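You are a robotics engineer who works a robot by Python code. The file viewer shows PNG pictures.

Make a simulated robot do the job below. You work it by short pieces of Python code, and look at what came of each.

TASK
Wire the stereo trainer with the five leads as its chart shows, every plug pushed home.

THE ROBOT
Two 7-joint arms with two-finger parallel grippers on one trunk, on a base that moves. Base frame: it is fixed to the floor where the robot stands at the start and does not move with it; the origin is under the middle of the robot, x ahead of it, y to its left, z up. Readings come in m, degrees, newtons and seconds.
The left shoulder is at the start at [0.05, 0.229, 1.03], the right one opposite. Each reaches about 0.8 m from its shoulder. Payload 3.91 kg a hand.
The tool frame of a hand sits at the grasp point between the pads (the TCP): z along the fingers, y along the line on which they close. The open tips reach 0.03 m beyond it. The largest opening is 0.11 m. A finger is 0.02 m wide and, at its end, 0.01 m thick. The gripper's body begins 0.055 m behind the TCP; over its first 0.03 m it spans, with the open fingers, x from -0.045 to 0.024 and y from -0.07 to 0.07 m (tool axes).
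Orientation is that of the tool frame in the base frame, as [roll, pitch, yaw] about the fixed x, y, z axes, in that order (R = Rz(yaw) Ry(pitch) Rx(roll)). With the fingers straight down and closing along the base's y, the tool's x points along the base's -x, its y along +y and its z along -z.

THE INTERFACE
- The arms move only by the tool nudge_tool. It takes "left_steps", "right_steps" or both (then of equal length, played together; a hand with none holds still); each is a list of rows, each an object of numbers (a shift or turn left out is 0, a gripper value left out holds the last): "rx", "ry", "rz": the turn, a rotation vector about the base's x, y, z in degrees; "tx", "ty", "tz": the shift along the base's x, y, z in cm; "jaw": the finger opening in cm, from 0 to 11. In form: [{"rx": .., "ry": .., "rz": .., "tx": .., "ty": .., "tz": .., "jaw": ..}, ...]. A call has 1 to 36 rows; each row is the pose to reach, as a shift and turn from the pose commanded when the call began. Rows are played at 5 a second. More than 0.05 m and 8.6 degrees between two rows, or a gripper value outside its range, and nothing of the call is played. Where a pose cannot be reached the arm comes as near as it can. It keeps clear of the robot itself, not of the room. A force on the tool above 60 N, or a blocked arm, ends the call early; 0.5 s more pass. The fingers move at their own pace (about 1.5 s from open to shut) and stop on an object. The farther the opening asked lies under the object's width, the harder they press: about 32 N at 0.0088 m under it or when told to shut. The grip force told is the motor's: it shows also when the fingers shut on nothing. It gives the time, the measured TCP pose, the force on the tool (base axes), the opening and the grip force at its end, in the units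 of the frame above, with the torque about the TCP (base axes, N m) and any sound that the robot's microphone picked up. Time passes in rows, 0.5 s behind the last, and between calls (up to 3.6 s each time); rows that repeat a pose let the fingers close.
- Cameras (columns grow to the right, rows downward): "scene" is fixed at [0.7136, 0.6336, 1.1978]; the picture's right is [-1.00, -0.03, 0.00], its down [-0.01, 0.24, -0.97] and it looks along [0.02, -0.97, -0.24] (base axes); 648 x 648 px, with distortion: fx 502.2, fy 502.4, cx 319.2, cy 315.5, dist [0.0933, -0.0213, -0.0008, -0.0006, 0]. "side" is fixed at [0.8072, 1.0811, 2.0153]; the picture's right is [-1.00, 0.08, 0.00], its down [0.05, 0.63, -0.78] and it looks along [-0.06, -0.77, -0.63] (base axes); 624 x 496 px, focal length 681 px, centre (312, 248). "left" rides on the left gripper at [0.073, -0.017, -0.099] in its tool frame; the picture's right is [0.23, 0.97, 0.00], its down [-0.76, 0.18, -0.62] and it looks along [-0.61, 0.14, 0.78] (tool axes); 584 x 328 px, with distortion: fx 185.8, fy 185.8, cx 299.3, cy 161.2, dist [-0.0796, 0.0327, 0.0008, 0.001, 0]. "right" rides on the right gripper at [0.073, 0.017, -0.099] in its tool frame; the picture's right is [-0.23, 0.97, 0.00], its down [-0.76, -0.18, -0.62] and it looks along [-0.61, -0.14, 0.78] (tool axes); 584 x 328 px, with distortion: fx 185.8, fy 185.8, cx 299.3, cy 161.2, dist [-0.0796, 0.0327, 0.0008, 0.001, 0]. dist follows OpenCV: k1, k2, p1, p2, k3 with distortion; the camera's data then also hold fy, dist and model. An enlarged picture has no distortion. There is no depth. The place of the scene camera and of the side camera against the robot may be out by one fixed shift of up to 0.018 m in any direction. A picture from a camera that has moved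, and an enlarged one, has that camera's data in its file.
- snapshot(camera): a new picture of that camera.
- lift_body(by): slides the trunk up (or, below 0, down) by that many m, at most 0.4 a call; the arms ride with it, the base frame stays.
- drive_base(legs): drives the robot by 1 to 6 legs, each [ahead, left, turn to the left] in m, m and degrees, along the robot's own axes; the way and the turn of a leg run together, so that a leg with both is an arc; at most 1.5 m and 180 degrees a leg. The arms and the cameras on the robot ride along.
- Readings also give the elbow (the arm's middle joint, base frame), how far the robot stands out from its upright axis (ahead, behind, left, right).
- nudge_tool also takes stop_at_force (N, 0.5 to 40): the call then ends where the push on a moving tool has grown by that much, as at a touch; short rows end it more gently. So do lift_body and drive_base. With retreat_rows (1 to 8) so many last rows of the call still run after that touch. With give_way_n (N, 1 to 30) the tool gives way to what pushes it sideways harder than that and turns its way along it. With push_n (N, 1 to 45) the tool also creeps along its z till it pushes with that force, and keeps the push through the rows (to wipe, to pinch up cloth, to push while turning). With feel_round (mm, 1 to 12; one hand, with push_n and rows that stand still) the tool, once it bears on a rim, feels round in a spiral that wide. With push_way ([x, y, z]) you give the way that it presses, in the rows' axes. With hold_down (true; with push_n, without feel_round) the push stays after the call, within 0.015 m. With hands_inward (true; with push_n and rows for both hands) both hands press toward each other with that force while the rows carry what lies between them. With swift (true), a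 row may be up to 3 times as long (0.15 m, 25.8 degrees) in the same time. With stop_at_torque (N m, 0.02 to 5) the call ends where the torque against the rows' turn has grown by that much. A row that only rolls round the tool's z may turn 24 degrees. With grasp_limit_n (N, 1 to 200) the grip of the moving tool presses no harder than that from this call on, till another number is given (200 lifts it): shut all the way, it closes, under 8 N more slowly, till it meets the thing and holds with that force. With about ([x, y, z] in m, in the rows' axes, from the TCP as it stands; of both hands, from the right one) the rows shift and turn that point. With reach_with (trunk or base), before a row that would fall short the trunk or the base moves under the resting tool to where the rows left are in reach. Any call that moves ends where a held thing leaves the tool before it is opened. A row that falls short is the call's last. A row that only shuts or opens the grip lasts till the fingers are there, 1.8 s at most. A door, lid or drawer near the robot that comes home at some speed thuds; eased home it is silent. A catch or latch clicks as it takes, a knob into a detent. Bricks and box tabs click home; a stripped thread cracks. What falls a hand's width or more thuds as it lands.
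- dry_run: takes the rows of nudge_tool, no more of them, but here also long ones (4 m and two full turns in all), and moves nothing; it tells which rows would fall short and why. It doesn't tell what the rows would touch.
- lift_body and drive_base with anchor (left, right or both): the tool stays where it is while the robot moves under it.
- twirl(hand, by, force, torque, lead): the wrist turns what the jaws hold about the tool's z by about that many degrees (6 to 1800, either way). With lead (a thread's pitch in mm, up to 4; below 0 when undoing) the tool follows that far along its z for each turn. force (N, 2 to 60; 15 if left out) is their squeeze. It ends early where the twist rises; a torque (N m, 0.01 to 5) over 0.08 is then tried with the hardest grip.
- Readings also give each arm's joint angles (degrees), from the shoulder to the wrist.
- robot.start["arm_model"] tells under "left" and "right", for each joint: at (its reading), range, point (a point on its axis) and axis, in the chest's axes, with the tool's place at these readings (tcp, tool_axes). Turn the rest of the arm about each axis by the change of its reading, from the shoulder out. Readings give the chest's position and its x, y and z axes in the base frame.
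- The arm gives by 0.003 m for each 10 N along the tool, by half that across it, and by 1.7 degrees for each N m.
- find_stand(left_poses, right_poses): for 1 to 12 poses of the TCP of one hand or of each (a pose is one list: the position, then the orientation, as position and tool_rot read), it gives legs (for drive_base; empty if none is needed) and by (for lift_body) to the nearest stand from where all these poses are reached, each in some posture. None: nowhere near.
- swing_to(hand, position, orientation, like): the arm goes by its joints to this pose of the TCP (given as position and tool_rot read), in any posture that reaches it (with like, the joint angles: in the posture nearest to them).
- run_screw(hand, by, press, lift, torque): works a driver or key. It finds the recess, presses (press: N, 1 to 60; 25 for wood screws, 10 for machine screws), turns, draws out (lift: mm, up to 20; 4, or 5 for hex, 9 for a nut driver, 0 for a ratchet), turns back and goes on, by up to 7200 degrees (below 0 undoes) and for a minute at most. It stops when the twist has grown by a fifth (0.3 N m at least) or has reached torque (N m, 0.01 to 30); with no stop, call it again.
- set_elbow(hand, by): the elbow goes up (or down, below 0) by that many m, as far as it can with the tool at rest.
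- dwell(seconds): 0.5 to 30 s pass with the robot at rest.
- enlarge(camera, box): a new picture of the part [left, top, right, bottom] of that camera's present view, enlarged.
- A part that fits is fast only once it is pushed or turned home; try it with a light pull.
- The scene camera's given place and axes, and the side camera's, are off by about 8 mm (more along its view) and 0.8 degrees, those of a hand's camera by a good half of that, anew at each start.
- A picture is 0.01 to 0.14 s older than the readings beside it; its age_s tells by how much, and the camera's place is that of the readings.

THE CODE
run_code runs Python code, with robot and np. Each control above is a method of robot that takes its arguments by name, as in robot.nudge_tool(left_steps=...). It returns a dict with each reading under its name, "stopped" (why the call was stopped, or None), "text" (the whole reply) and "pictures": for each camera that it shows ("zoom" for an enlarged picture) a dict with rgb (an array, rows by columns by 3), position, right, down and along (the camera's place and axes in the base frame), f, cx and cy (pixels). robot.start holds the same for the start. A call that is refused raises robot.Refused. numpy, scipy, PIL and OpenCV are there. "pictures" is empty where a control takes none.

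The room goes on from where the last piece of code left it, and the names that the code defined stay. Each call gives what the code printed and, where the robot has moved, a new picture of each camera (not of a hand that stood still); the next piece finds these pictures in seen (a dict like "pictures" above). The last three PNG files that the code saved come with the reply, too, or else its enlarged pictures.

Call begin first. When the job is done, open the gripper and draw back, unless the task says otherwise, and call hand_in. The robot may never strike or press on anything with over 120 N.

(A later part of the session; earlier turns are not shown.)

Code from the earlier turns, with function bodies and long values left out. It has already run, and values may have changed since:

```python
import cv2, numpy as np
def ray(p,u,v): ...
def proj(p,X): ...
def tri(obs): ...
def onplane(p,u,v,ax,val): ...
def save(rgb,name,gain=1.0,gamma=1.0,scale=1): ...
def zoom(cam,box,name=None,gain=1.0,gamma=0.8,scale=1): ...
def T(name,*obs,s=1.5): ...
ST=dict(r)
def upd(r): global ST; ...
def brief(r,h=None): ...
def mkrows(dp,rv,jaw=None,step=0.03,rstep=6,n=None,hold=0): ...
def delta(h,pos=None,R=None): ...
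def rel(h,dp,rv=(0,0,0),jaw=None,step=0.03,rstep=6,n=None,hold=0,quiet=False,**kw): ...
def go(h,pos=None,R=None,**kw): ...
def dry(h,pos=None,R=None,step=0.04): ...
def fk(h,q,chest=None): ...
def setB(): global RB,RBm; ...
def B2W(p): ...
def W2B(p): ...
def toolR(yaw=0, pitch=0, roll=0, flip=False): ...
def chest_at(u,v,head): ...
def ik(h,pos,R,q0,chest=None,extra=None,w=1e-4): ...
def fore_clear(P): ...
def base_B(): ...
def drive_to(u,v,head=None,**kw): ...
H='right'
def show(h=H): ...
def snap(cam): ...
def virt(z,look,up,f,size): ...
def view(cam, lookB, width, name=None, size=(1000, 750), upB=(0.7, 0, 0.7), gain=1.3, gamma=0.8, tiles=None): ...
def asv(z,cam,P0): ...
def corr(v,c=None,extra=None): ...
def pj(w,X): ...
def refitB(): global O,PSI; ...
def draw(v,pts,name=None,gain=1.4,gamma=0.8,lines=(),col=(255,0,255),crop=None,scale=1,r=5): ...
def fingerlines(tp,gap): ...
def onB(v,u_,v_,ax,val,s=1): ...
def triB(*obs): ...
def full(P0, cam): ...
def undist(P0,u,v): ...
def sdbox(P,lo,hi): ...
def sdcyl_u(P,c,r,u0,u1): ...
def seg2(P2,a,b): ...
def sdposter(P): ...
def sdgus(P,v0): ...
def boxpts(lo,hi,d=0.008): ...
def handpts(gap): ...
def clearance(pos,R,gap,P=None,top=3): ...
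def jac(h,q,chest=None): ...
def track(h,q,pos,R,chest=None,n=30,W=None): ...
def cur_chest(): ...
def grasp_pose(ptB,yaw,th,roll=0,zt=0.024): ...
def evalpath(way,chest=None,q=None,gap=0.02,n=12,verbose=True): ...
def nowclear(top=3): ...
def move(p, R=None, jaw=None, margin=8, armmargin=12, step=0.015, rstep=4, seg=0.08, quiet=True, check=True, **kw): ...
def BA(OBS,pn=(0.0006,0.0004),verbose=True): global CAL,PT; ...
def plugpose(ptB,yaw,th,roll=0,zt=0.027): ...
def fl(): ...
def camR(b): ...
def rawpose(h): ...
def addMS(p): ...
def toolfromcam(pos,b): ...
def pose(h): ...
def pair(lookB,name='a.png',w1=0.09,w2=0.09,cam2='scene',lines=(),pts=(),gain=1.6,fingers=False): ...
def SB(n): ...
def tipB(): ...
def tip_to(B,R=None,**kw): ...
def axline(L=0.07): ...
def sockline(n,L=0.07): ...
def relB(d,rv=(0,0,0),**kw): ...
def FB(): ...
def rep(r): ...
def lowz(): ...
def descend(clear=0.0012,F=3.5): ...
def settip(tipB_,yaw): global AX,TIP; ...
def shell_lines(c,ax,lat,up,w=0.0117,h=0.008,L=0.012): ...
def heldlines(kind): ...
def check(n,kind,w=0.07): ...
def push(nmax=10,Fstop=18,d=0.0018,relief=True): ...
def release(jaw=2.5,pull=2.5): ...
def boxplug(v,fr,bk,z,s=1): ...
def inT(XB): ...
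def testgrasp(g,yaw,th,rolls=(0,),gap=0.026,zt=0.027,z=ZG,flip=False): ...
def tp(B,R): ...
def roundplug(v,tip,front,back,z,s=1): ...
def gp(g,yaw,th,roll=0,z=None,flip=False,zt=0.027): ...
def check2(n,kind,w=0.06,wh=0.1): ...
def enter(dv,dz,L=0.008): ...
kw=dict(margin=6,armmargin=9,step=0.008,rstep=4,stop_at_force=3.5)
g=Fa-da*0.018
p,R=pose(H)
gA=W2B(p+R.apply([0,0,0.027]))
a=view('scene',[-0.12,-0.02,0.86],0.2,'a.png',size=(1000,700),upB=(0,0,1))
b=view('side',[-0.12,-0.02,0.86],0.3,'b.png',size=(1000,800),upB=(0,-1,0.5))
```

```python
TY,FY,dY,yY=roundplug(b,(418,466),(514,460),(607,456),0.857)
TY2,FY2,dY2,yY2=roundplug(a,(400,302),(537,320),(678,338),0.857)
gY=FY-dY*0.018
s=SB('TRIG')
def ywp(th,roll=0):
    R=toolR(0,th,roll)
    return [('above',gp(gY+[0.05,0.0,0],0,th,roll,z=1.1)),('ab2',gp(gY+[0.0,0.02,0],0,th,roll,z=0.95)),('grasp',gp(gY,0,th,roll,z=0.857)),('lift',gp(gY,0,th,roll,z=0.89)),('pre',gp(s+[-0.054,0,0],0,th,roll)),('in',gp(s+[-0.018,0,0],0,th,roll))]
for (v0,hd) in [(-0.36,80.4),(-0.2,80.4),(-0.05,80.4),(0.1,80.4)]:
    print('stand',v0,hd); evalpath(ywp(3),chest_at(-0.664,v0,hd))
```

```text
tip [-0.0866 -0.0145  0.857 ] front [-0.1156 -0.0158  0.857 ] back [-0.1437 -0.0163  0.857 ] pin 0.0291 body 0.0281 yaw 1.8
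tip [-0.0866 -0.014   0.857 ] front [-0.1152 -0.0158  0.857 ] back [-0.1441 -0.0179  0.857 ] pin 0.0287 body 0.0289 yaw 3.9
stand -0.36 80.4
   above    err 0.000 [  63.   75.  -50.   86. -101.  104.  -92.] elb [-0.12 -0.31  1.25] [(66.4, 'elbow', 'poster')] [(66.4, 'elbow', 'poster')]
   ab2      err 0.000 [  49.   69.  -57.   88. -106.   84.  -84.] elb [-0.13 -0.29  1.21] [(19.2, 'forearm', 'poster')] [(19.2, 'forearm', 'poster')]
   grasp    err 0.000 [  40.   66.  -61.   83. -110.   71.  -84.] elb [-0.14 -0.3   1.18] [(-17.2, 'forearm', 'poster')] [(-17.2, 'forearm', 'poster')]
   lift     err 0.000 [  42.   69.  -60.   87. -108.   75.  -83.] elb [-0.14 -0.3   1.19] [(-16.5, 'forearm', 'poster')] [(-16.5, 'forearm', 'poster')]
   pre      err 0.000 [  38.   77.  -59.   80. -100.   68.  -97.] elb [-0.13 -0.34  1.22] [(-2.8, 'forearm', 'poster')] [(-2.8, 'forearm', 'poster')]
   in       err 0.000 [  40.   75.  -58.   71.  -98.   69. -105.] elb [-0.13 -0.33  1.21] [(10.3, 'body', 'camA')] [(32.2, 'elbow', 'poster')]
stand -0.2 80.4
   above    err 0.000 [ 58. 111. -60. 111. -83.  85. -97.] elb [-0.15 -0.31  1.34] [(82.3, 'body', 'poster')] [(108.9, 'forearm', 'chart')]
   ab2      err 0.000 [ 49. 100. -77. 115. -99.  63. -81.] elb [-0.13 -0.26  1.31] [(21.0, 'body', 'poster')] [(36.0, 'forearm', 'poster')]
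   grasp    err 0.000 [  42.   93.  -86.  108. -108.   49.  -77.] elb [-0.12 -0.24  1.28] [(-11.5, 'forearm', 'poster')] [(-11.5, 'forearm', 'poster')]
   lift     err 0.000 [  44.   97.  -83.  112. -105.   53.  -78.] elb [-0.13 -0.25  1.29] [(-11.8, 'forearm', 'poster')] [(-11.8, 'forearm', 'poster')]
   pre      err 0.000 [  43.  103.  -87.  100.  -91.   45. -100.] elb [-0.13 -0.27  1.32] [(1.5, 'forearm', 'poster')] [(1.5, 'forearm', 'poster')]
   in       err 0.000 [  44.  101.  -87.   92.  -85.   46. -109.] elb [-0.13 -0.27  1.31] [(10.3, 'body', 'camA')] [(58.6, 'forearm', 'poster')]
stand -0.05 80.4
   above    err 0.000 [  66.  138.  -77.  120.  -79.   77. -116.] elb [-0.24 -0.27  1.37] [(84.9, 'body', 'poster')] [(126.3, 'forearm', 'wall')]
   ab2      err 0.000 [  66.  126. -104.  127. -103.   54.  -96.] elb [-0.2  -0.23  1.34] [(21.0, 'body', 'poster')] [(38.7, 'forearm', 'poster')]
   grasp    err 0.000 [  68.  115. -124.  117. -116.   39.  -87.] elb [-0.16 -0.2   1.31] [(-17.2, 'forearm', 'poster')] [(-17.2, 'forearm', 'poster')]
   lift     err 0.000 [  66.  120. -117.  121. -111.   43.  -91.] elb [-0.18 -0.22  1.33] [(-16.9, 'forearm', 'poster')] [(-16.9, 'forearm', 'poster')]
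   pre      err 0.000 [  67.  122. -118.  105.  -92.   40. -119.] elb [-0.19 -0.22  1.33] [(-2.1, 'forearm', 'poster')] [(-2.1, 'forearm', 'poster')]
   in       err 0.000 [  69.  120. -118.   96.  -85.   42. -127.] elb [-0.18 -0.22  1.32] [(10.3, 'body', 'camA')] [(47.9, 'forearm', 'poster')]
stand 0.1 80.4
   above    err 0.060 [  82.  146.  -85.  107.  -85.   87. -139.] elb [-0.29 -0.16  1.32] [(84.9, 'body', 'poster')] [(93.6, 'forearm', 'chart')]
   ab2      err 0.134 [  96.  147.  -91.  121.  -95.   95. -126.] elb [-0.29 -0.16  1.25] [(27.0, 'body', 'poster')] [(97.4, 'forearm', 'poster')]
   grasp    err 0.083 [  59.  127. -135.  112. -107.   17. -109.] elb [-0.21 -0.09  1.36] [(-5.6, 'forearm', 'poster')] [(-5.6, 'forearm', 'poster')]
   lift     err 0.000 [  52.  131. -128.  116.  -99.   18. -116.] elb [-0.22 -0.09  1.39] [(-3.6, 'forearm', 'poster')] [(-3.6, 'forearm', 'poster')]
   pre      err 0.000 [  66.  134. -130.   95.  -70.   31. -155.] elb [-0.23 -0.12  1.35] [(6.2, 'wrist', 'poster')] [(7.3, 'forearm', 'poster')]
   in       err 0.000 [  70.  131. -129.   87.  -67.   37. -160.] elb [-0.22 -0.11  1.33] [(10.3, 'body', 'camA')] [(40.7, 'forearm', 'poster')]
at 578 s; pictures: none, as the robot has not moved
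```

```python
def ywp(th,roll,roll2=0):
    return [('above',gp(gY+[0.05,0.0,0],0,th,0,z=1.1)),('ab2',gp(gY+[0.0,0.02,0],0,th,roll,z=0.95)),('grasp',gp(gY,0,th,roll,z=0.859)),('lift',gp(gY,0,th,roll,z=0.89)),('fw',gp([-0.07,-0.025,0],0,th,roll,z=0.89)),('pre',gp(s+[-0.054,0,0],0,th,roll2)),('in',gp(s+[-0.018,0,0],0,th,roll2))]
for (v0,hd,th,roll) in [(-0.2,80.4,0,-15),(-0.2,80.4,0,-22),(-0.12,80.4,0,-22),(-0.28,80.4,0,-22)]:
    print('stand',v0,hd,th,roll); evalpath(ywp(th,roll),chest_at(-0.664,v0,hd))
```

```text
stand -0.2 80.4 0 -15
   above    err 0.000 [ 58. 110. -61. 109. -80.  86. -99.] elb [-0.15 -0.31  1.34] [(82.8, 'body', 'chart')] [(107.1, 'forearm', 'chart')]
   ab2      err 0.000 [ 48.  89. -70. 105. -95.  84. -84.] elb [-0.12 -0.22  1.27] [(38.0, 'body', 'poster')] [(48.1, 'forearm', 'poster')]
   grasp    err 0.000 [ 40.  84. -77.  98. -99.  70. -84.] elb [-0.12 -0.2   1.24] [(2.3, 'forearm', 'poster')] [(2.3, 'forearm', 'poster')]
   lift     err 0.000 [ 42.  87. -75. 102. -98.  73. -84.] elb [-0.12 -0.21  1.26] [(4.1, 'forearm', 'poster')] [(4.1, 'forearm', 'poster')]
   fw       err 0.000 [ 42.  88. -75.  90. -94.  72. -96.] elb [-0.12 -0.22  1.26] [(7.0, 'body', 'camA')] [(18.0, 'forearm', 'poster')]
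   pre      err 0.000 [  38.  102.  -83.   98.  -84.   45. -106.] elb [-0.13 -0.27  1.32] [(1.7, 'body', 'camA')] [(50.2, 'forearm', 'poster')]
   in       err 0.000 [  39.  100.  -83.   89.  -78.   47. -115.] elb [-0.13 -0.26  1.31] [(10.3, 'body', 'camA')] [(66.8, 'forearm', 'poster')]
stand -0.2 80.4 0 -22
   above    err 0.000 [ 58. 110. -61. 109. -80.  86. -99.] elb [-0.15 -0.31  1.34] [(82.8, 'body', 'chart')] [(107.1, 'forearm', 'chart')]
   ab2      err 0.000 [ 47.  84. -68. 100. -95.  93. -84.] elb [-0.12 -0.2   1.25] [(42.2, 'body', 'poster')] [(45.0, 'forearm', 'poster')]
   grasp    err 0.000 [ 40.  79. -73.  93. -99.  79. -84.] elb [-0.12 -0.19  1.22] [(1.5, 'forearm', 'poster')] [(1.5, 'forearm', 'poster')]
   lift     err 0.000 [ 42.  82. -72.  97. -98.  83. -84.] elb [-0.12 -0.2   1.24] [(3.1, 'forearm', 'poster')] [(3.1, 'forearm', 'poster')]
   fw       err 0.000 [ 42.  83. -72.  86. -96.  82. -96.] elb [-0.12 -0.2   1.24] [(7.0, 'body', 'camA')] [(17.7, 'forearm', 'poster')]
   pre      err 0.000 [  36.  102.  -81.   98.  -84.   44. -106.] elb [-0.13 -0.26  1.32] [(1.7, 'body', 'camA')] [(47.0, 'forearm', 'poster')]
   in       err 0.000 [  37.  100.  -81.   89.  -78.   47. -115.] elb [-0.13 -0.26  1.31] [(10.3, 'body', 'camA')] [(67.0, 'forearm', 'poster')]
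stand -0.12 80.4 0 -22
   above    err 0.000 [  63.  125.  -70.  115.  -77.   81. -108.] elb [-0.19 -0.29  1.36] [(87.5, 'body', 'poster')] [(114.2, 'forearm', 'chart')]
   ab2      err 0.000 [ 49.  98. -78. 111. -94.  83. -85.] elb [-0.13 -0.18  1.3 ] [(42.2, 'body', 'poster')] [(63.2, 'forearm', 'poster')]
   grasp    err 0.000 [ 42.  91. -87. 104. -99.  68. -84.] elb [-0.12 -0.15  1.27] [(18.7, 'forearm', 'poster')] [(18.7, 'forearm', 'poster')]
   lift     err 0.000 [ 44.  95. -85. 108. -98.  72. -84.] elb [-0.12 -0.16  1.29] [(20.6, 'forearm', 'poster')] [(20.6, 'forearm', 'poster')]
   fw       err 0.000 [ 44.  95. -85.  96. -94.  71. -97.] elb [-0.12 -0.16  1.29] [(7.0, 'body', 'camA')] [(33.0, 'forearm', 'poster')]
   pre      err 0.000 [  45.  111.  -99.  102.  -81.   37. -115.] elb [-0.15 -0.22  1.34] [(1.7, 'body', 'camA')] [(54.9, 'forearm', 'poster')]
   in       err 0.000 [  47.  109.  -99.   93.  -74.   40. -124.] elb [-0.14 -0.22  1.33] [(10.3, 'body', 'camA')] [(65.6, 'forearm', 'poster')]
stand -0.28 80.4 0 -22
   above    err 0.000 [ 57.  93. -52.  98. -88.  95. -94.] elb [-0.12 -0.31  1.29] [(80.7, 'body', 'poster')] [(105.6, 'elbow', 'poster')]
   ab2      err 0.000 [  51.   69.  -62.   84. -101.  102.  -86.] elb [-0.13 -0.21  1.21] [(23.4, 'forearm', 'poster')] [(23.4, 'forearm', 'poster')]
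   grasp    err 0.000 [  43.   65.  -66.   79. -104.   90.  -88.] elb [-0.14 -0.21  1.18] [(-13.0, 'forearm', 'poster')] [(-13.0, 'forearm', 'poster')]
   lift     err 0.000 [  45.   68.  -64.   83. -102.   93.  -87.] elb [-0.14 -0.22  1.19] [(-11.7, 'forearm', 'poster')] [(-11.7, 'forearm', 'poster')]
   fw       err 0.000 [  46.   69.  -64.   71. -103.   92.  -99.] elb [-0.14 -0.22  1.2 ] [(1.0, 'forearm', 'poster')] [(1.0, 'forearm', 'poster')]
   pre      err 0.000 [  32.   91.  -66.   90.  -89.   56. -101.] elb [-0.12 -0.31  1.27] [(1.7, 'body', 'camA')] [(24.8, 'elbow', 'poster')]
   in       err 0.000 [  33.   89.  -65.   81.  -85.   58. -109.] elb [-0.12 -0.3   1.26] [(10.3, 'body', 'camA')] [(63.2, 'forearm', 'poster')]
at 578 s; pictures: none, as the robot has not moved
```

```python
g2=np.array([-0.086,-0.03,0.857])
def ywp(th1,th,roll2):
    return [('above',gp(gY+[0.06,-0.02,0],0,0,0,z=1.1)),('ab2',gp(gY+[0.025,0.0,0],0,th1,0,z=0.95)),('grasp',gp(gY,0,th1,0,z=0.857)),('shift',gp(g2,0,th1,0,z=0.86)),('regr',gp(g2,0,th,0,z=0.857)),('lift',gp(g2+[0.005,-0.02,0],0,th,0,z=0.89)),('pre',gp(s+[-0.054,0,0],0,th,roll2)),('in',gp(s+[-0.018,0,0],0,th,roll2))]
for (v0,hd,th1,th,roll2) in [(-0.22,80.4,-12,5,4),(-0.28,80.4,-12,5,4)]:
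    print('stand',v0,hd,th1,th,roll2); evalpath(ywp(th1,th,roll2),chest_at(-0.664,v0,hd))
```

```text
stand -0.22 80.4 -12 5 4
   above    err 0.000 [  58.  110.  -61.  106.  -80.   86. -101.] elb [-0.15 -0.33  1.33] [(81.1, 'body', 'chart')] [(105.5, 'forearm', 'chart')]
   ab2      err 0.000 [  52.   98.  -78.   98.  -75.   66. -105.] elb [-0.13 -0.28  1.3 ] [(40.4, 'camera', 'poster')] [(75.5, 'forearm', 'poster')]
   grasp    err 0.000 [  45.   89.  -86.   94.  -79.   51. -103.] elb [-0.12 -0.24  1.26] [(29.2, 'forearm', 'poster')] [(29.2, 'forearm', 'poster')]
   shift    err 0.000 [  45.   90.  -86.   85.  -72.   54. -115.] elb [-0.12 -0.24  1.27] [(3.2, 'body', 'camA')] [(34.5, 'forearm', 'poster')]
   regr     err 0.000 [  44.   92.  -86.  100. -103.   49.  -85.] elb [-0.12 -0.25  1.27] [(7.0, 'body', 'camA')] [(18.8, 'forearm', 'poster')]
   lift     err 0.000 [  45.   99.  -85.  104. -101.   50.  -88.] elb [-0.13 -0.28  1.3 ] [(20.1, 'forearm', 'poster')] [(20.1, 'forearm', 'poster')]
   pre      err 0.000 [ 45. 102. -88. 101. -95.  42. -96.] elb [-0.13 -0.29  1.31] [(26.0, 'body', 'ctrl')] [(30.9, 'forearm', 'poster')]
   in       err 0.000 [  46.  100.  -88.   93.  -88.   42. -106.] elb [-0.13 -0.29  1.31] [(16.4, 'body', 'camA')] [(53.0, 'forearm', 'poster')]
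stand -0.28 80.4 -12 5 4
   above    err 0.000 [ 57.  97. -54.  99. -86.  93. -96.] elb [-0.13 -0.33  1.3 ] [(81.1, 'body', 'chart')] [(105.5, 'forearm', 'chart')]
   ab2      err 0.000 [  47.   88.  -67.   90.  -79.   72. -102.] elb [-0.12 -0.29  1.26] [(40.4, 'camera', 'poster')] [(72.8, 'forearm', 'poster')]
   grasp    err 0.000 [  40.   80.  -72.   86.  -82.   60. -101.] elb [-0.12 -0.27  1.23] [(25.2, 'forearm', 'poster')] [(25.2, 'forearm', 'poster')]
   shift    err 0.000 [  40.   81.  -72.   77.  -77.   62. -111.] elb [-0.12 -0.27  1.23] [(3.2, 'body', 'camA')] [(29.5, 'forearm', 'poster')]
   regr     err 0.000 [  40.   83.  -74.   92. -104.   57.  -86.] elb [-0.12 -0.28  1.24] [(7.0, 'body', 'camA')] [(17.3, 'forearm', 'poster')]
   lift     err 0.000 [  41.   90.  -74.   97. -101.   58.  -87.] elb [-0.12 -0.3   1.27] [(19.0, 'forearm', 'poster')] [(19.0, 'forearm', 'poster')]
   pre      err 0.000 [ 39.  94. -76.  96. -96.  49. -93.] elb [-0.12 -0.32  1.28] [(26.0, 'body', 'ctrl')] [(30.9, 'forearm', 'poster')]
   in       err 0.000 [  40.   92.  -75.   87.  -91.   50. -102.] elb [-0.12 -0.31  1.28] [(16.4, 'body', 'camA')] [(52.2, 'forearm', 'poster')]
at 578 s; pictures: none, as the robot has not moved
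```

```python
move(B2W([-0.055,-0.33,1.14]),toolR(-45,0),margin=8)
drive_to(-0.664,-0.22)
show(); print(nowclear(3))
move(*gp(gY+[0.075,0.01,0],0,0,0,z=1.08),margin=8,jaw=2.6)
move(*gp(gY+[0.015,0.0,0],2,-12,0,z=0.93),margin=8,step=0.012)
a=view('right',[gY[0],gY[1],0.857],0.12,size=(900,900),upB=(1,0,0))
draw(a,[B2W(TY),B2W(FY)],'a.png',gain=1.4)
```

```text
at [-0.0558 -0.3318  1.1395] err mm [-0.8 -1.8 -0.5] deg [0.2 0.2 0. ] q [61.5, 113.7, -64.4, 105.2, -79.2, 86.2, -60.9] F [0.6, -0.3, -0.3] gap 0.0248 [(78.4, 'body', 'chart'), (90.2, 'fingers', 'poster')]
base [-0.663 -0.216 80.637] stopped None
tcpB [-0.0564 -0.0548  1.1404] elbB [-0.156 -0.338  1.345] wristB [-0.057 -0.054  1.33 ] poster clear 0.214 chestB [-0.663 -0.216  1.285]
[(78.8, 'body', 'chart'), (89.9, 'fingers', 'poster'), (95.2, 'body', 'poster')]
at [-0.0599 -0.0074  1.1078] err mm [-1.2 -1.   0.8] deg [ 0.1 -0.5 -0.1] q [58.7, 104.5, -63.7, 101.6, -83.9, 84.4, -100.4] F [-0.3, -0.3, -0.8] gap 0.0257 [(95.6, 'wrist', 'chart'), (96.9, 'body', 'poster')]
at [-0.1132 -0.0166  0.9539] err mm [-0.2 -0.5 -2.5] deg [ 0.   0.1 -0.3] q [48.4, 97.2, -80.6, 98.9, -76.1, 60.4, -105.9] F [-0.2, 0.1, 0.2] gap 0.0257 [(43.6, 'camera', 'poster'), (48.6, 'body', 'camA')]
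at 590 s; pictures: scene, right, left, side, a.png
```

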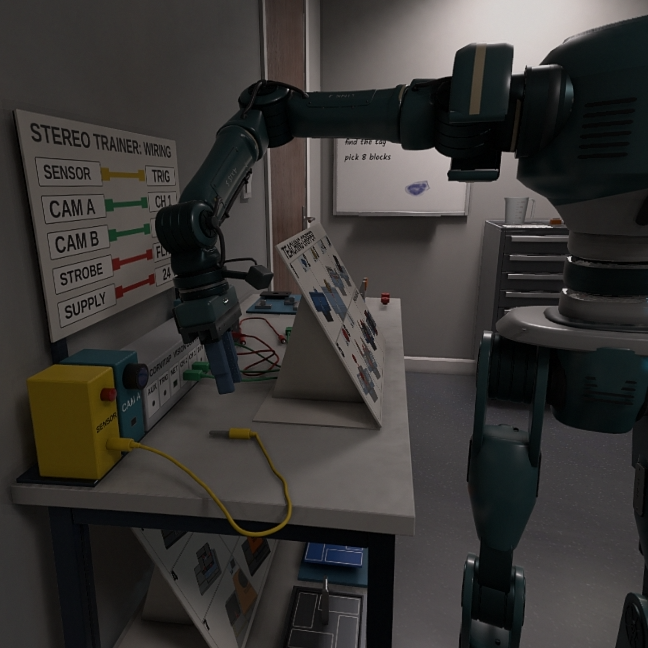

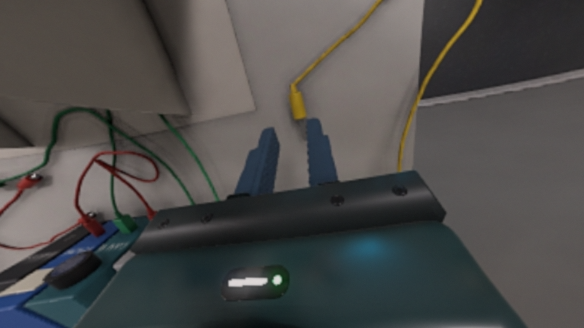

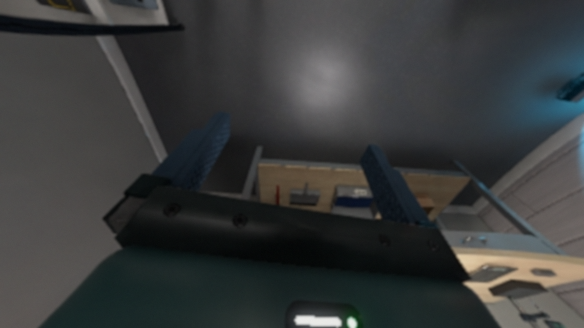

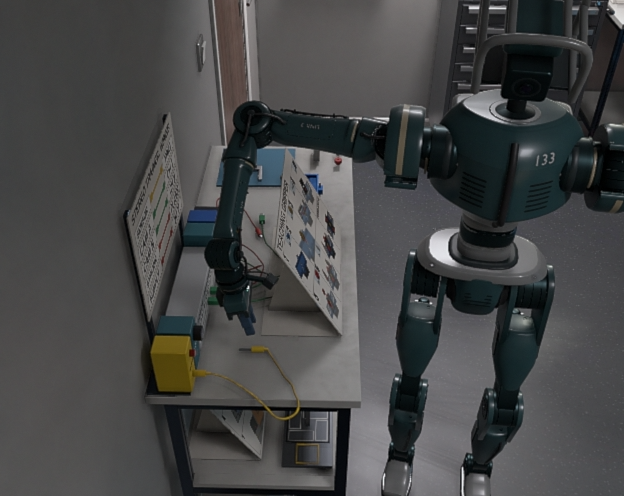

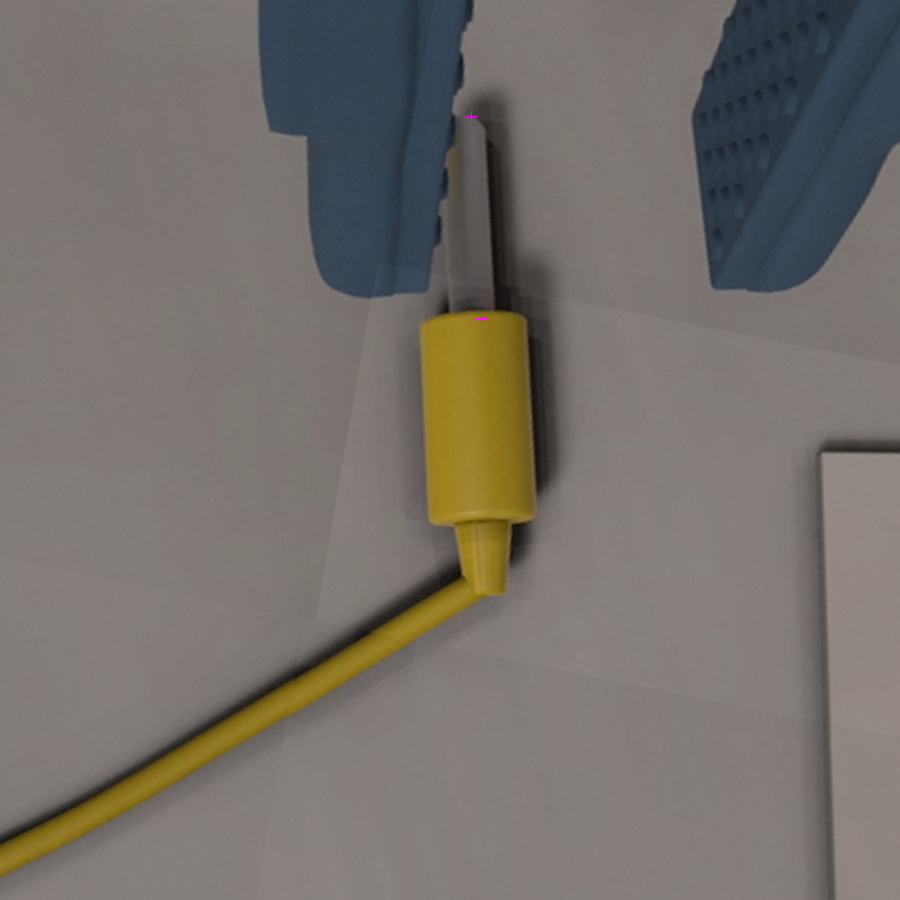

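```python
TY,FY,dY,yY=roundplug(a,(468,116),(474,319),(482,517),0.857)
gY=FY-dY*0.016
p,R=gp(gY,yY,-12,z=0.857)
move(p+R.apply([0,0,-0.012]),R,margin=8,step=0.01,stop_at_force=3.5)
descend(0.001)
r=rel(H,[0,0,0],jaw=1.1,n=1,hold=4,quiet=True); print(ST[H+'_finger_gap'],FB(),lowz())
g2=np.array([-0.092,-0.04,0.857])
p0,R0=pose(H); z0=W2B(p0+R0.apply([0,0,0.027]))[2]
move(p0+[0,0,0.005],R0,margin=8,step=0.003)
p,R=gp(g2,0,-12,z=z0+0.005); move(p,R,margin=6,step=0.006,stop_at_force=3.5)
a=view('right',[g2[0],g2[1],0.857],0.10,'a.png',size=(900,900),upB=(1,0,0))
b=view('scene',[-0.08,-0.04,0.88],0.16,'b.png',size=(1000,700),upB=(0,0,1))
```

```text
tip [-0.0866 -0.0141  0.857 ] front [-0.1159 -0.0148  0.857 ] back [-0.1434 -0.0158  0.857 ] pin 0.0293 body 0.0276 yaw 1.7
at [-0.1246 -0.0179  0.8965] err mm [-0.8 -2.9  1.4] deg [-0.1  0.1  0.1] q [43.8, 91.3, -84.4, 95.3, -77.9, 51.8, -105.4] F [-0.6, 0.2, 0.1] gap 0.0257 [(34.3, 'forearm', 'poster'), (44.7, 'body', 'camA')]
low 0.8516 F [-0.1 -1.4 -0.5] tcp [-0.1249 -0.0164  0.8831] [(32.5, 'forearm', 'poster')]
0.014 [ 0.5 -0.6  0.1] 0.8518212722337815
at [-0.1233 -0.017   0.8889] err mm [ 1.6 -0.3  0.7] deg [-0. -0. -0.] q [43.2, 90.2, -84.5, 93.9, -77.7, 51.1, -106.0] F [0.3, -0.8, 0.9] gap 0.014 [(33.9, 'forearm', 'poster'), (42.6, 'body', 'camA')]
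at [-0.087  -0.0381  0.8897] err mm [-0.6  1.9  1.4] deg [ 0.2 -0.3  0.3] q [41.7, 92.2, -85.2, 88.5, -71.5, 50.5, -114.3] F [-0.8, -0.2, -1.1] gap 0.014 [(14.0, 'body', 'camA'), (27.3, 'body', 'ctrl')]
at 599 s; pictures: scene, right, side, a.png, b.png
```

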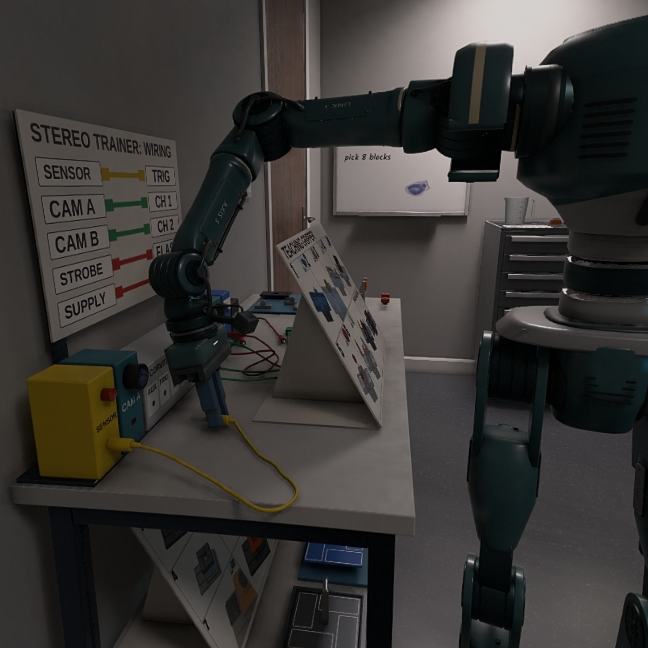

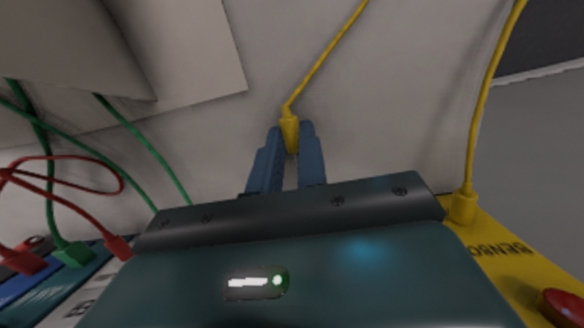

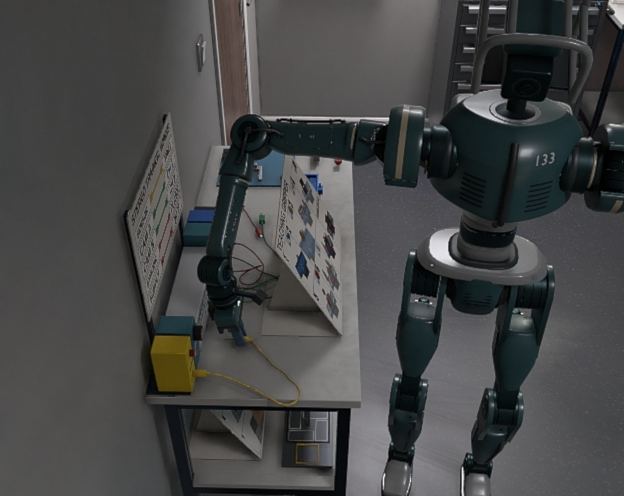

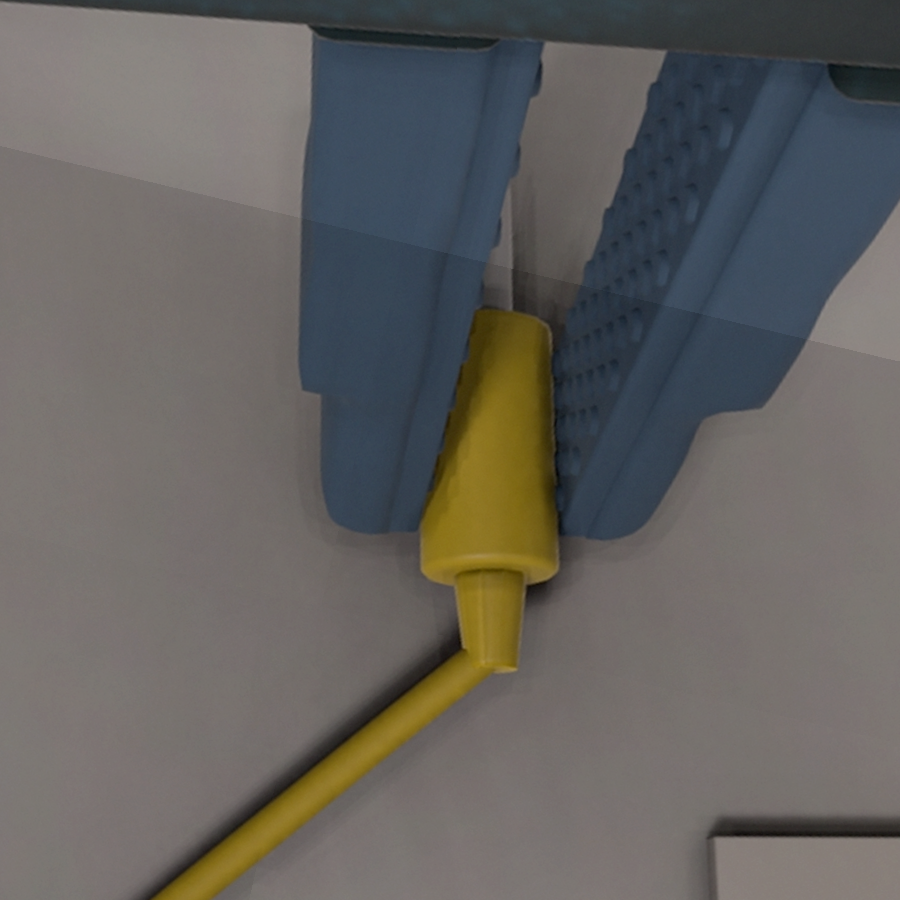

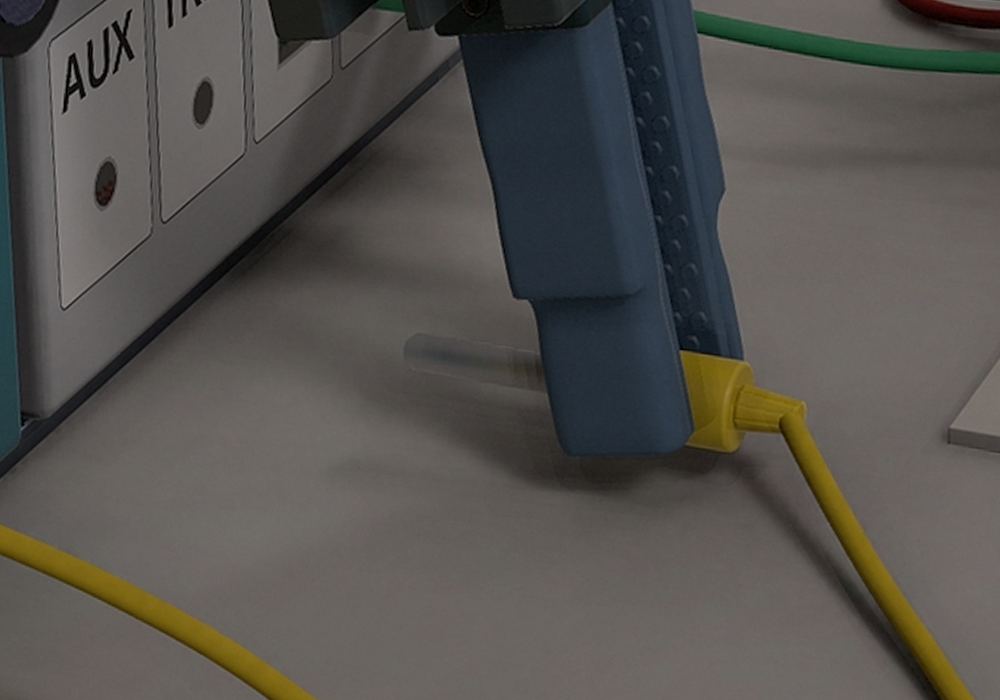

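```python
r=rel(H,[0,0,-(lowz()-0.8516)],n=6,hold=1,stop_at_force=3,quiet=True); print(lowz(),FB())
r=rel(H,[0,0,0],jaw=1.9,n=3,hold=2,quiet=True)
p0,R0=pose(H); gc=W2B(p0+R0.apply([0,0,0.027])); print(gc)
p,R=gp(gc+[-0.002,0,0],0,5,z=0.858); move(p,R,margin=6,armmargin=9,step=0.004,rstep=2.5,stop_at_force=3.5)
a=view('right',[gc[0]+0.01,gc[1],0.857],0.10,'a.png',size=(900,900),upB=(1,0,0))
b=view('scene',[-0.08,-0.04,0.87],0.12,'b.png',size=(1000,700),upB=(0,0,1))
```

```text
t 601.1 stopped: stopped in row 7 (right hand): the force on the tool changed by as much as was asked; the commanded pose now lies on the row's line, as far along as the tool got
  right [0.893, -0.0279, 0.8824] [179.9, -11.7, 174.2] F [-0.5, 0.8, 1.1] gap 0.014 gf 9.9 q [41.1, 91.4, -85.5, 87.9, -71.4, 49.5, -114.5] elb [0.838, -0.2281, 1.275]
  # right joints allow a turn about the tool's z of: [280.0, -50.0]
  # stops so far: 1
  # stopped in row 7 (right hand): the force on the tool changed by as much as was asked; the commanded pose now lies on the row's line, as far along as the tool got
0.8508410584970268 [-0.6  0.7  1.1]
[-0.0935 -0.0381  0.8619]
at [-0.0987 -0.0392  0.8811] err mm [-0.8 -1.1 -3.8] deg [ 0.   0.1 -0.1] q [39.1, 93.2, -84.7, 102.1, -105.6, 45.5, -81.5] F [-0.1, 0.4, -0.7] gap 0.0188 [(11.9, 'forearm', 'poster'), (25.9, 'wrist', 'poster')]
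at 606 s; pictures: scene, right, side, a.png, b.png
```

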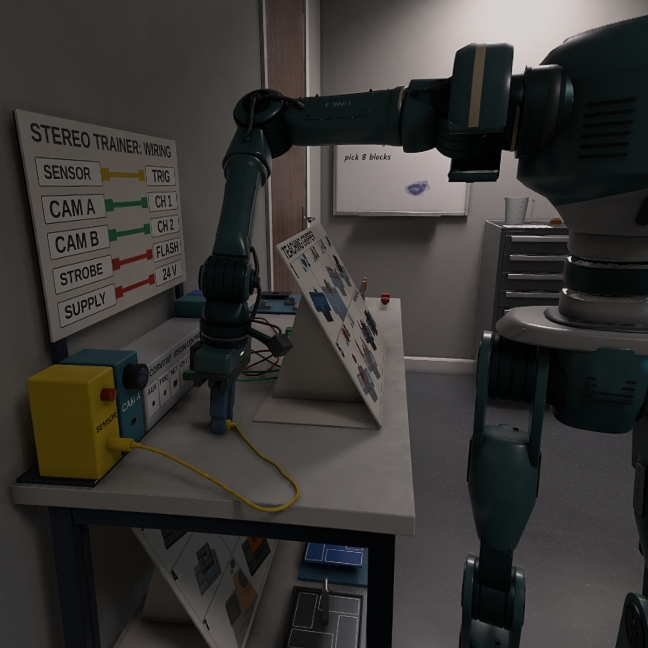

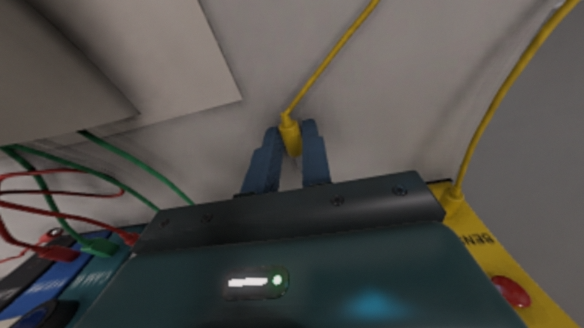

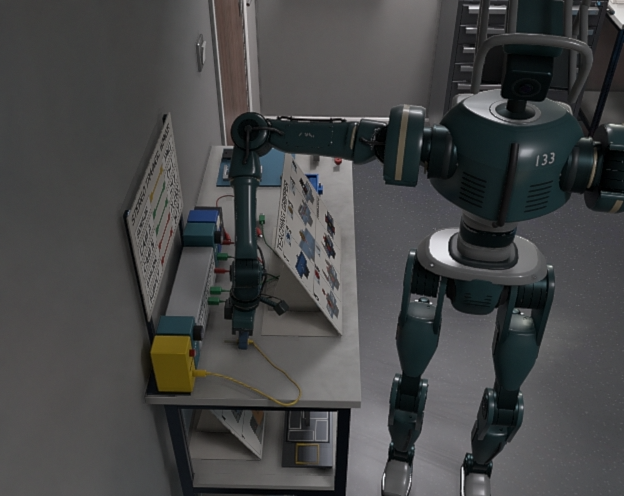

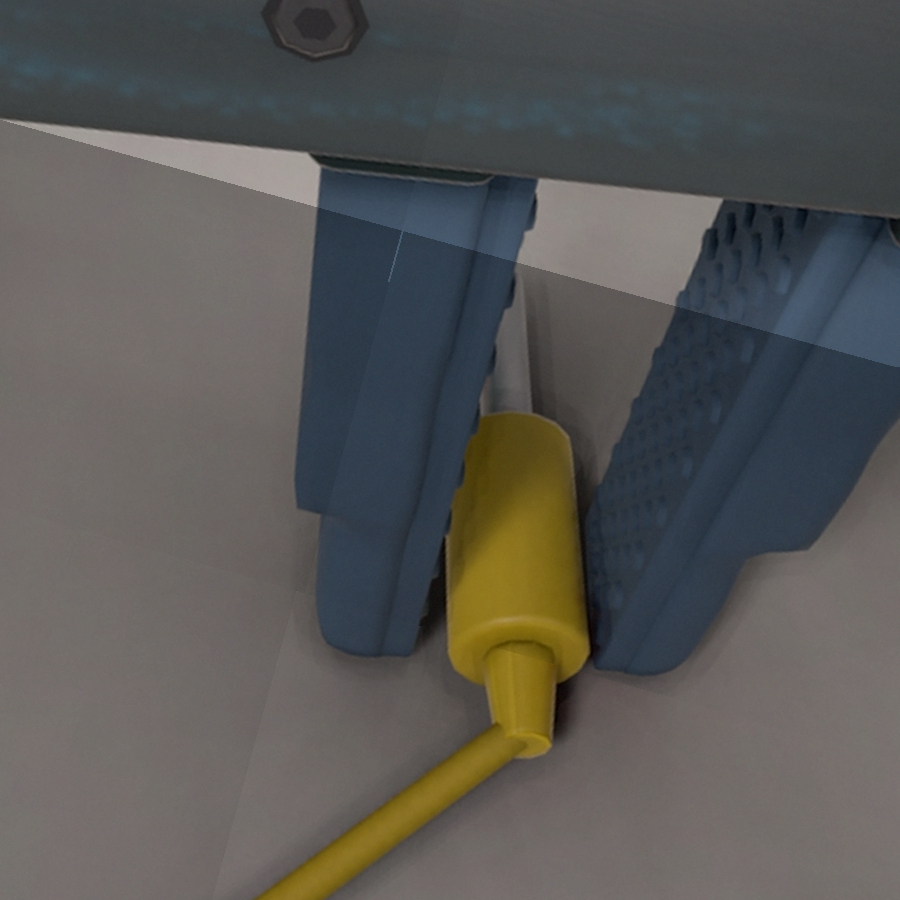

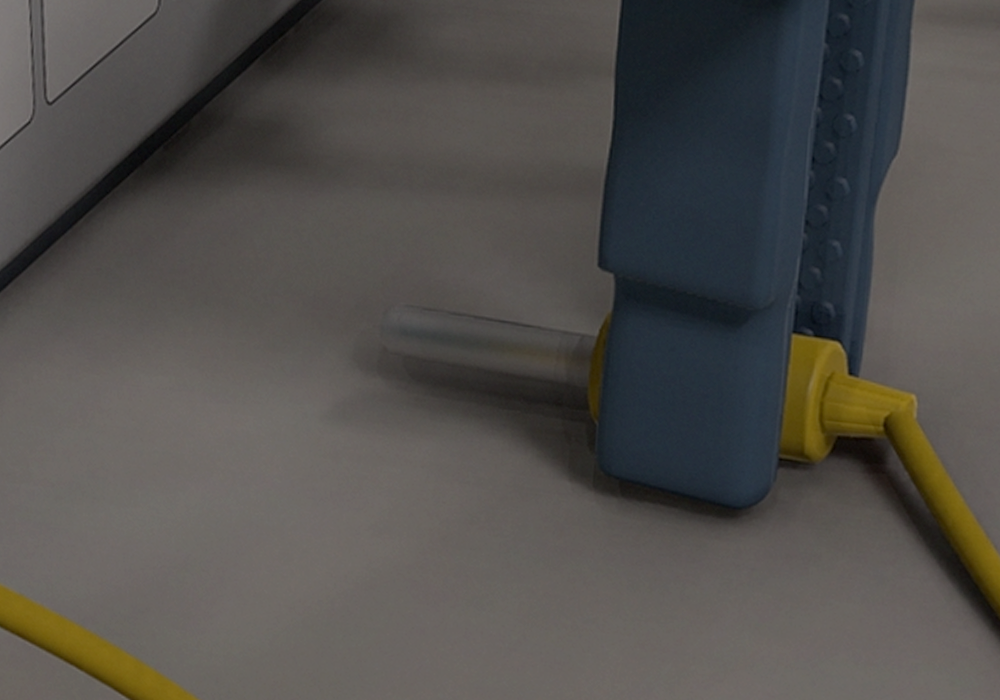

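```python
print(lowz(),FB())
if lowz()<0.8505: rel(H,[0,0,0.0012],n=1,hold=2,quiet=True)
r=rel(H,[0,0,0],jaw=0,n=1,hold=3,quiet=True); print(ST[H+'_finger_gap'],FB(),lowz(),nowclear(2))
p0,R0=pose(H); gc=W2B(p0+R0.apply([0,0,0.027])); print(gc)
b=view('scene',[-0.08,-0.04,0.86],0.10,'b.png',size=(1000,600),upB=(0,0,1),gain=1.8)
c=view('side',[-0.08,-0.04,0.86],0.10,'a.png',size=(1000,600),upB=(0,-1,0.5),gain=1.8)
```

```text
0.8503541173164731 [-0.1  0.4 -0.7]
0.0133 [-0.6  0.5 -0.7] 0.8515738557901105 [(12.1, 'forearm', 'poster'), (26.9, 'wrist', 'poster')]
[-0.095  -0.0378  0.8554]
at 608 s; pictures: scene, right, side, b.png, a.png
```

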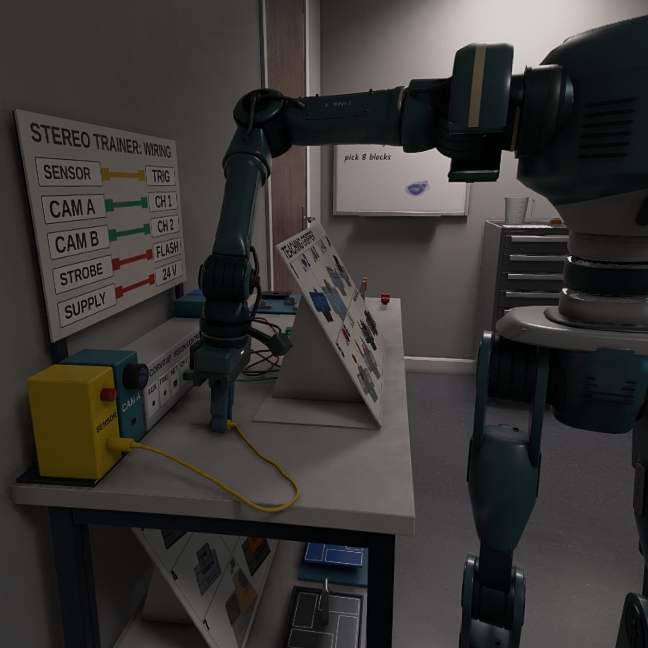

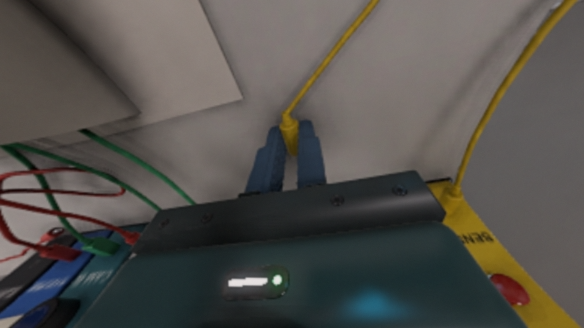

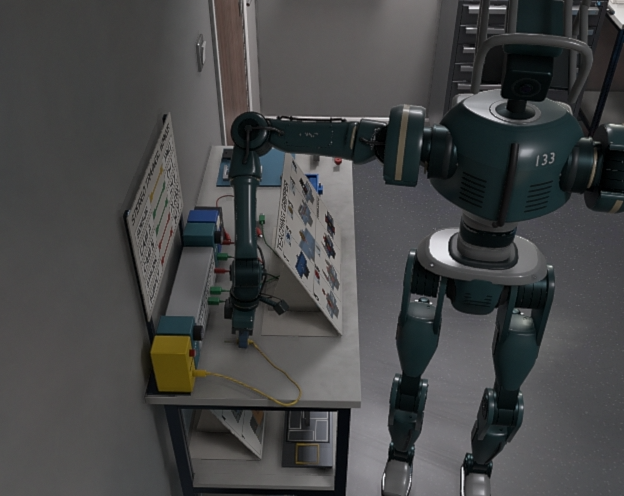

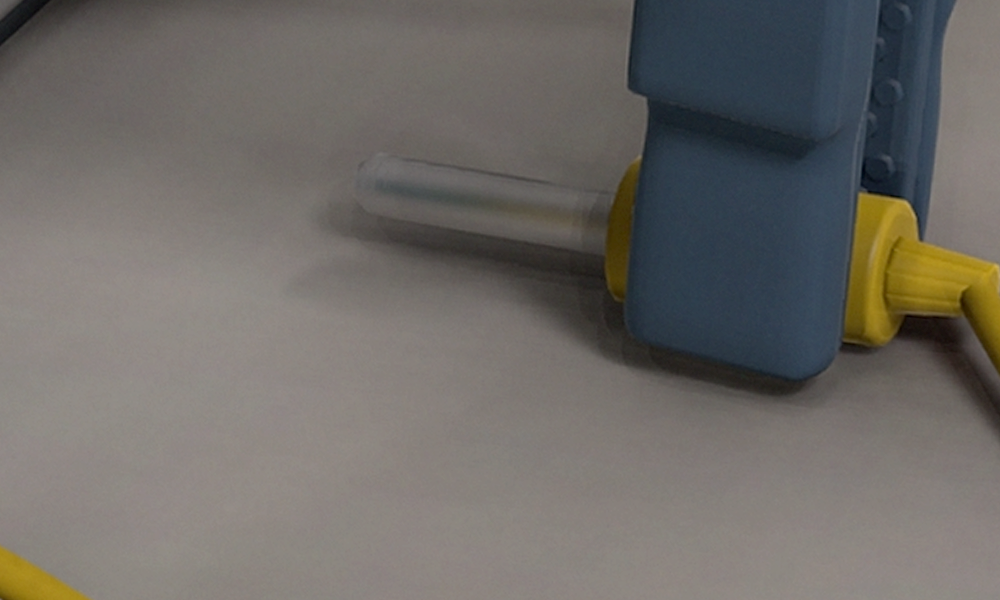

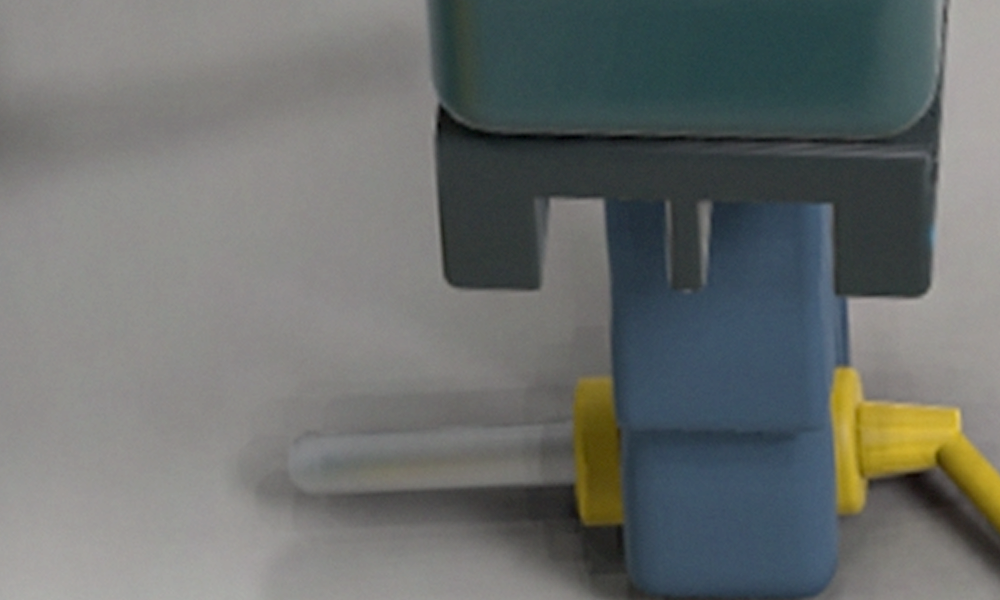

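```python
T1=triB((b,359,182),(c,290,463)); T2=triB((b,612,220),(c,578,452)); print(T1,T2)
T1=np.array(T1[0] if isinstance(T1,tuple) else T1)
Tt=onB(b,359,182,1,gc[1]); print(Tt, onB(b,612,220,1,gc[1]))
settip([Tt[0],gc[1],Tt[2]],0)
s=SB('TRIG'); TH=5; Rin=toolR(0,5,4)
p,R=pose(H); move(p+RBm@[0.006,0,0.02],R,margin=6,armmargin=9,step=0.006)
tip_to(s+[-0.022,0.005,0],Rin,**kw)
tip_to(s+[-0.006,0,0],Rin,**kw)
a,b,c=check('TRIG','y')
```

```text
(array([-0.0496, -0.0399,  0.8565]), [0.1, 0.1]) (array([-0.0789, -0.037 ,  0.8592]), [0.5, 0.5])
[-0.0506 -0.0378  0.8577] [-0.0781 -0.0378  0.8585]
TIP [-0.0445  0.0001  0.0286]
pitch in hand 4.929473554250336
at [-0.0923 -0.0378  0.9041] err mm [-0.9 -0.1  1.8] deg [-0.   0.1 -0. ] q [40.1, 95.9, -82.9, 103.7, -103.1, 47.9, -84.0] F [-0.1, 0.2, 0.9] gap 0.0133 [(18.1, 'forearm', 'poster'), (22.0, 'wrist', 'poster')]
at [-0.0672 -0.0644  0.9135] err mm [ 1.6 -1.3 -0.7] deg [-0.  -0.3 -0.1] q [38.8, 102.0, -85.5, 103.6, -98.4, 38.9, -90.7] F [-0.1, -0.4, -0.2] gap 0.0133 [(32.6, 'body', 'ctrl'), (37.7, 'wrist', 'poster')]
at [-0.0531 -0.0676  0.9134] err mm [-0.4  0.5 -0.8] deg [-0.  -0.2 -0.1] q [38.7, 101.8, -85.6, 100.5, -94.7, 38.4, -95.4] F [0.3, 0.1, -0.4] gap 0.0133 [(21.8, 'body', 'ctrl'), (34.8, 'body', 'camA')]
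tip-socket mm [-6.3  0.4 -0.7]
at 612 s; pictures: scene, right, side, a.png, b.png
```

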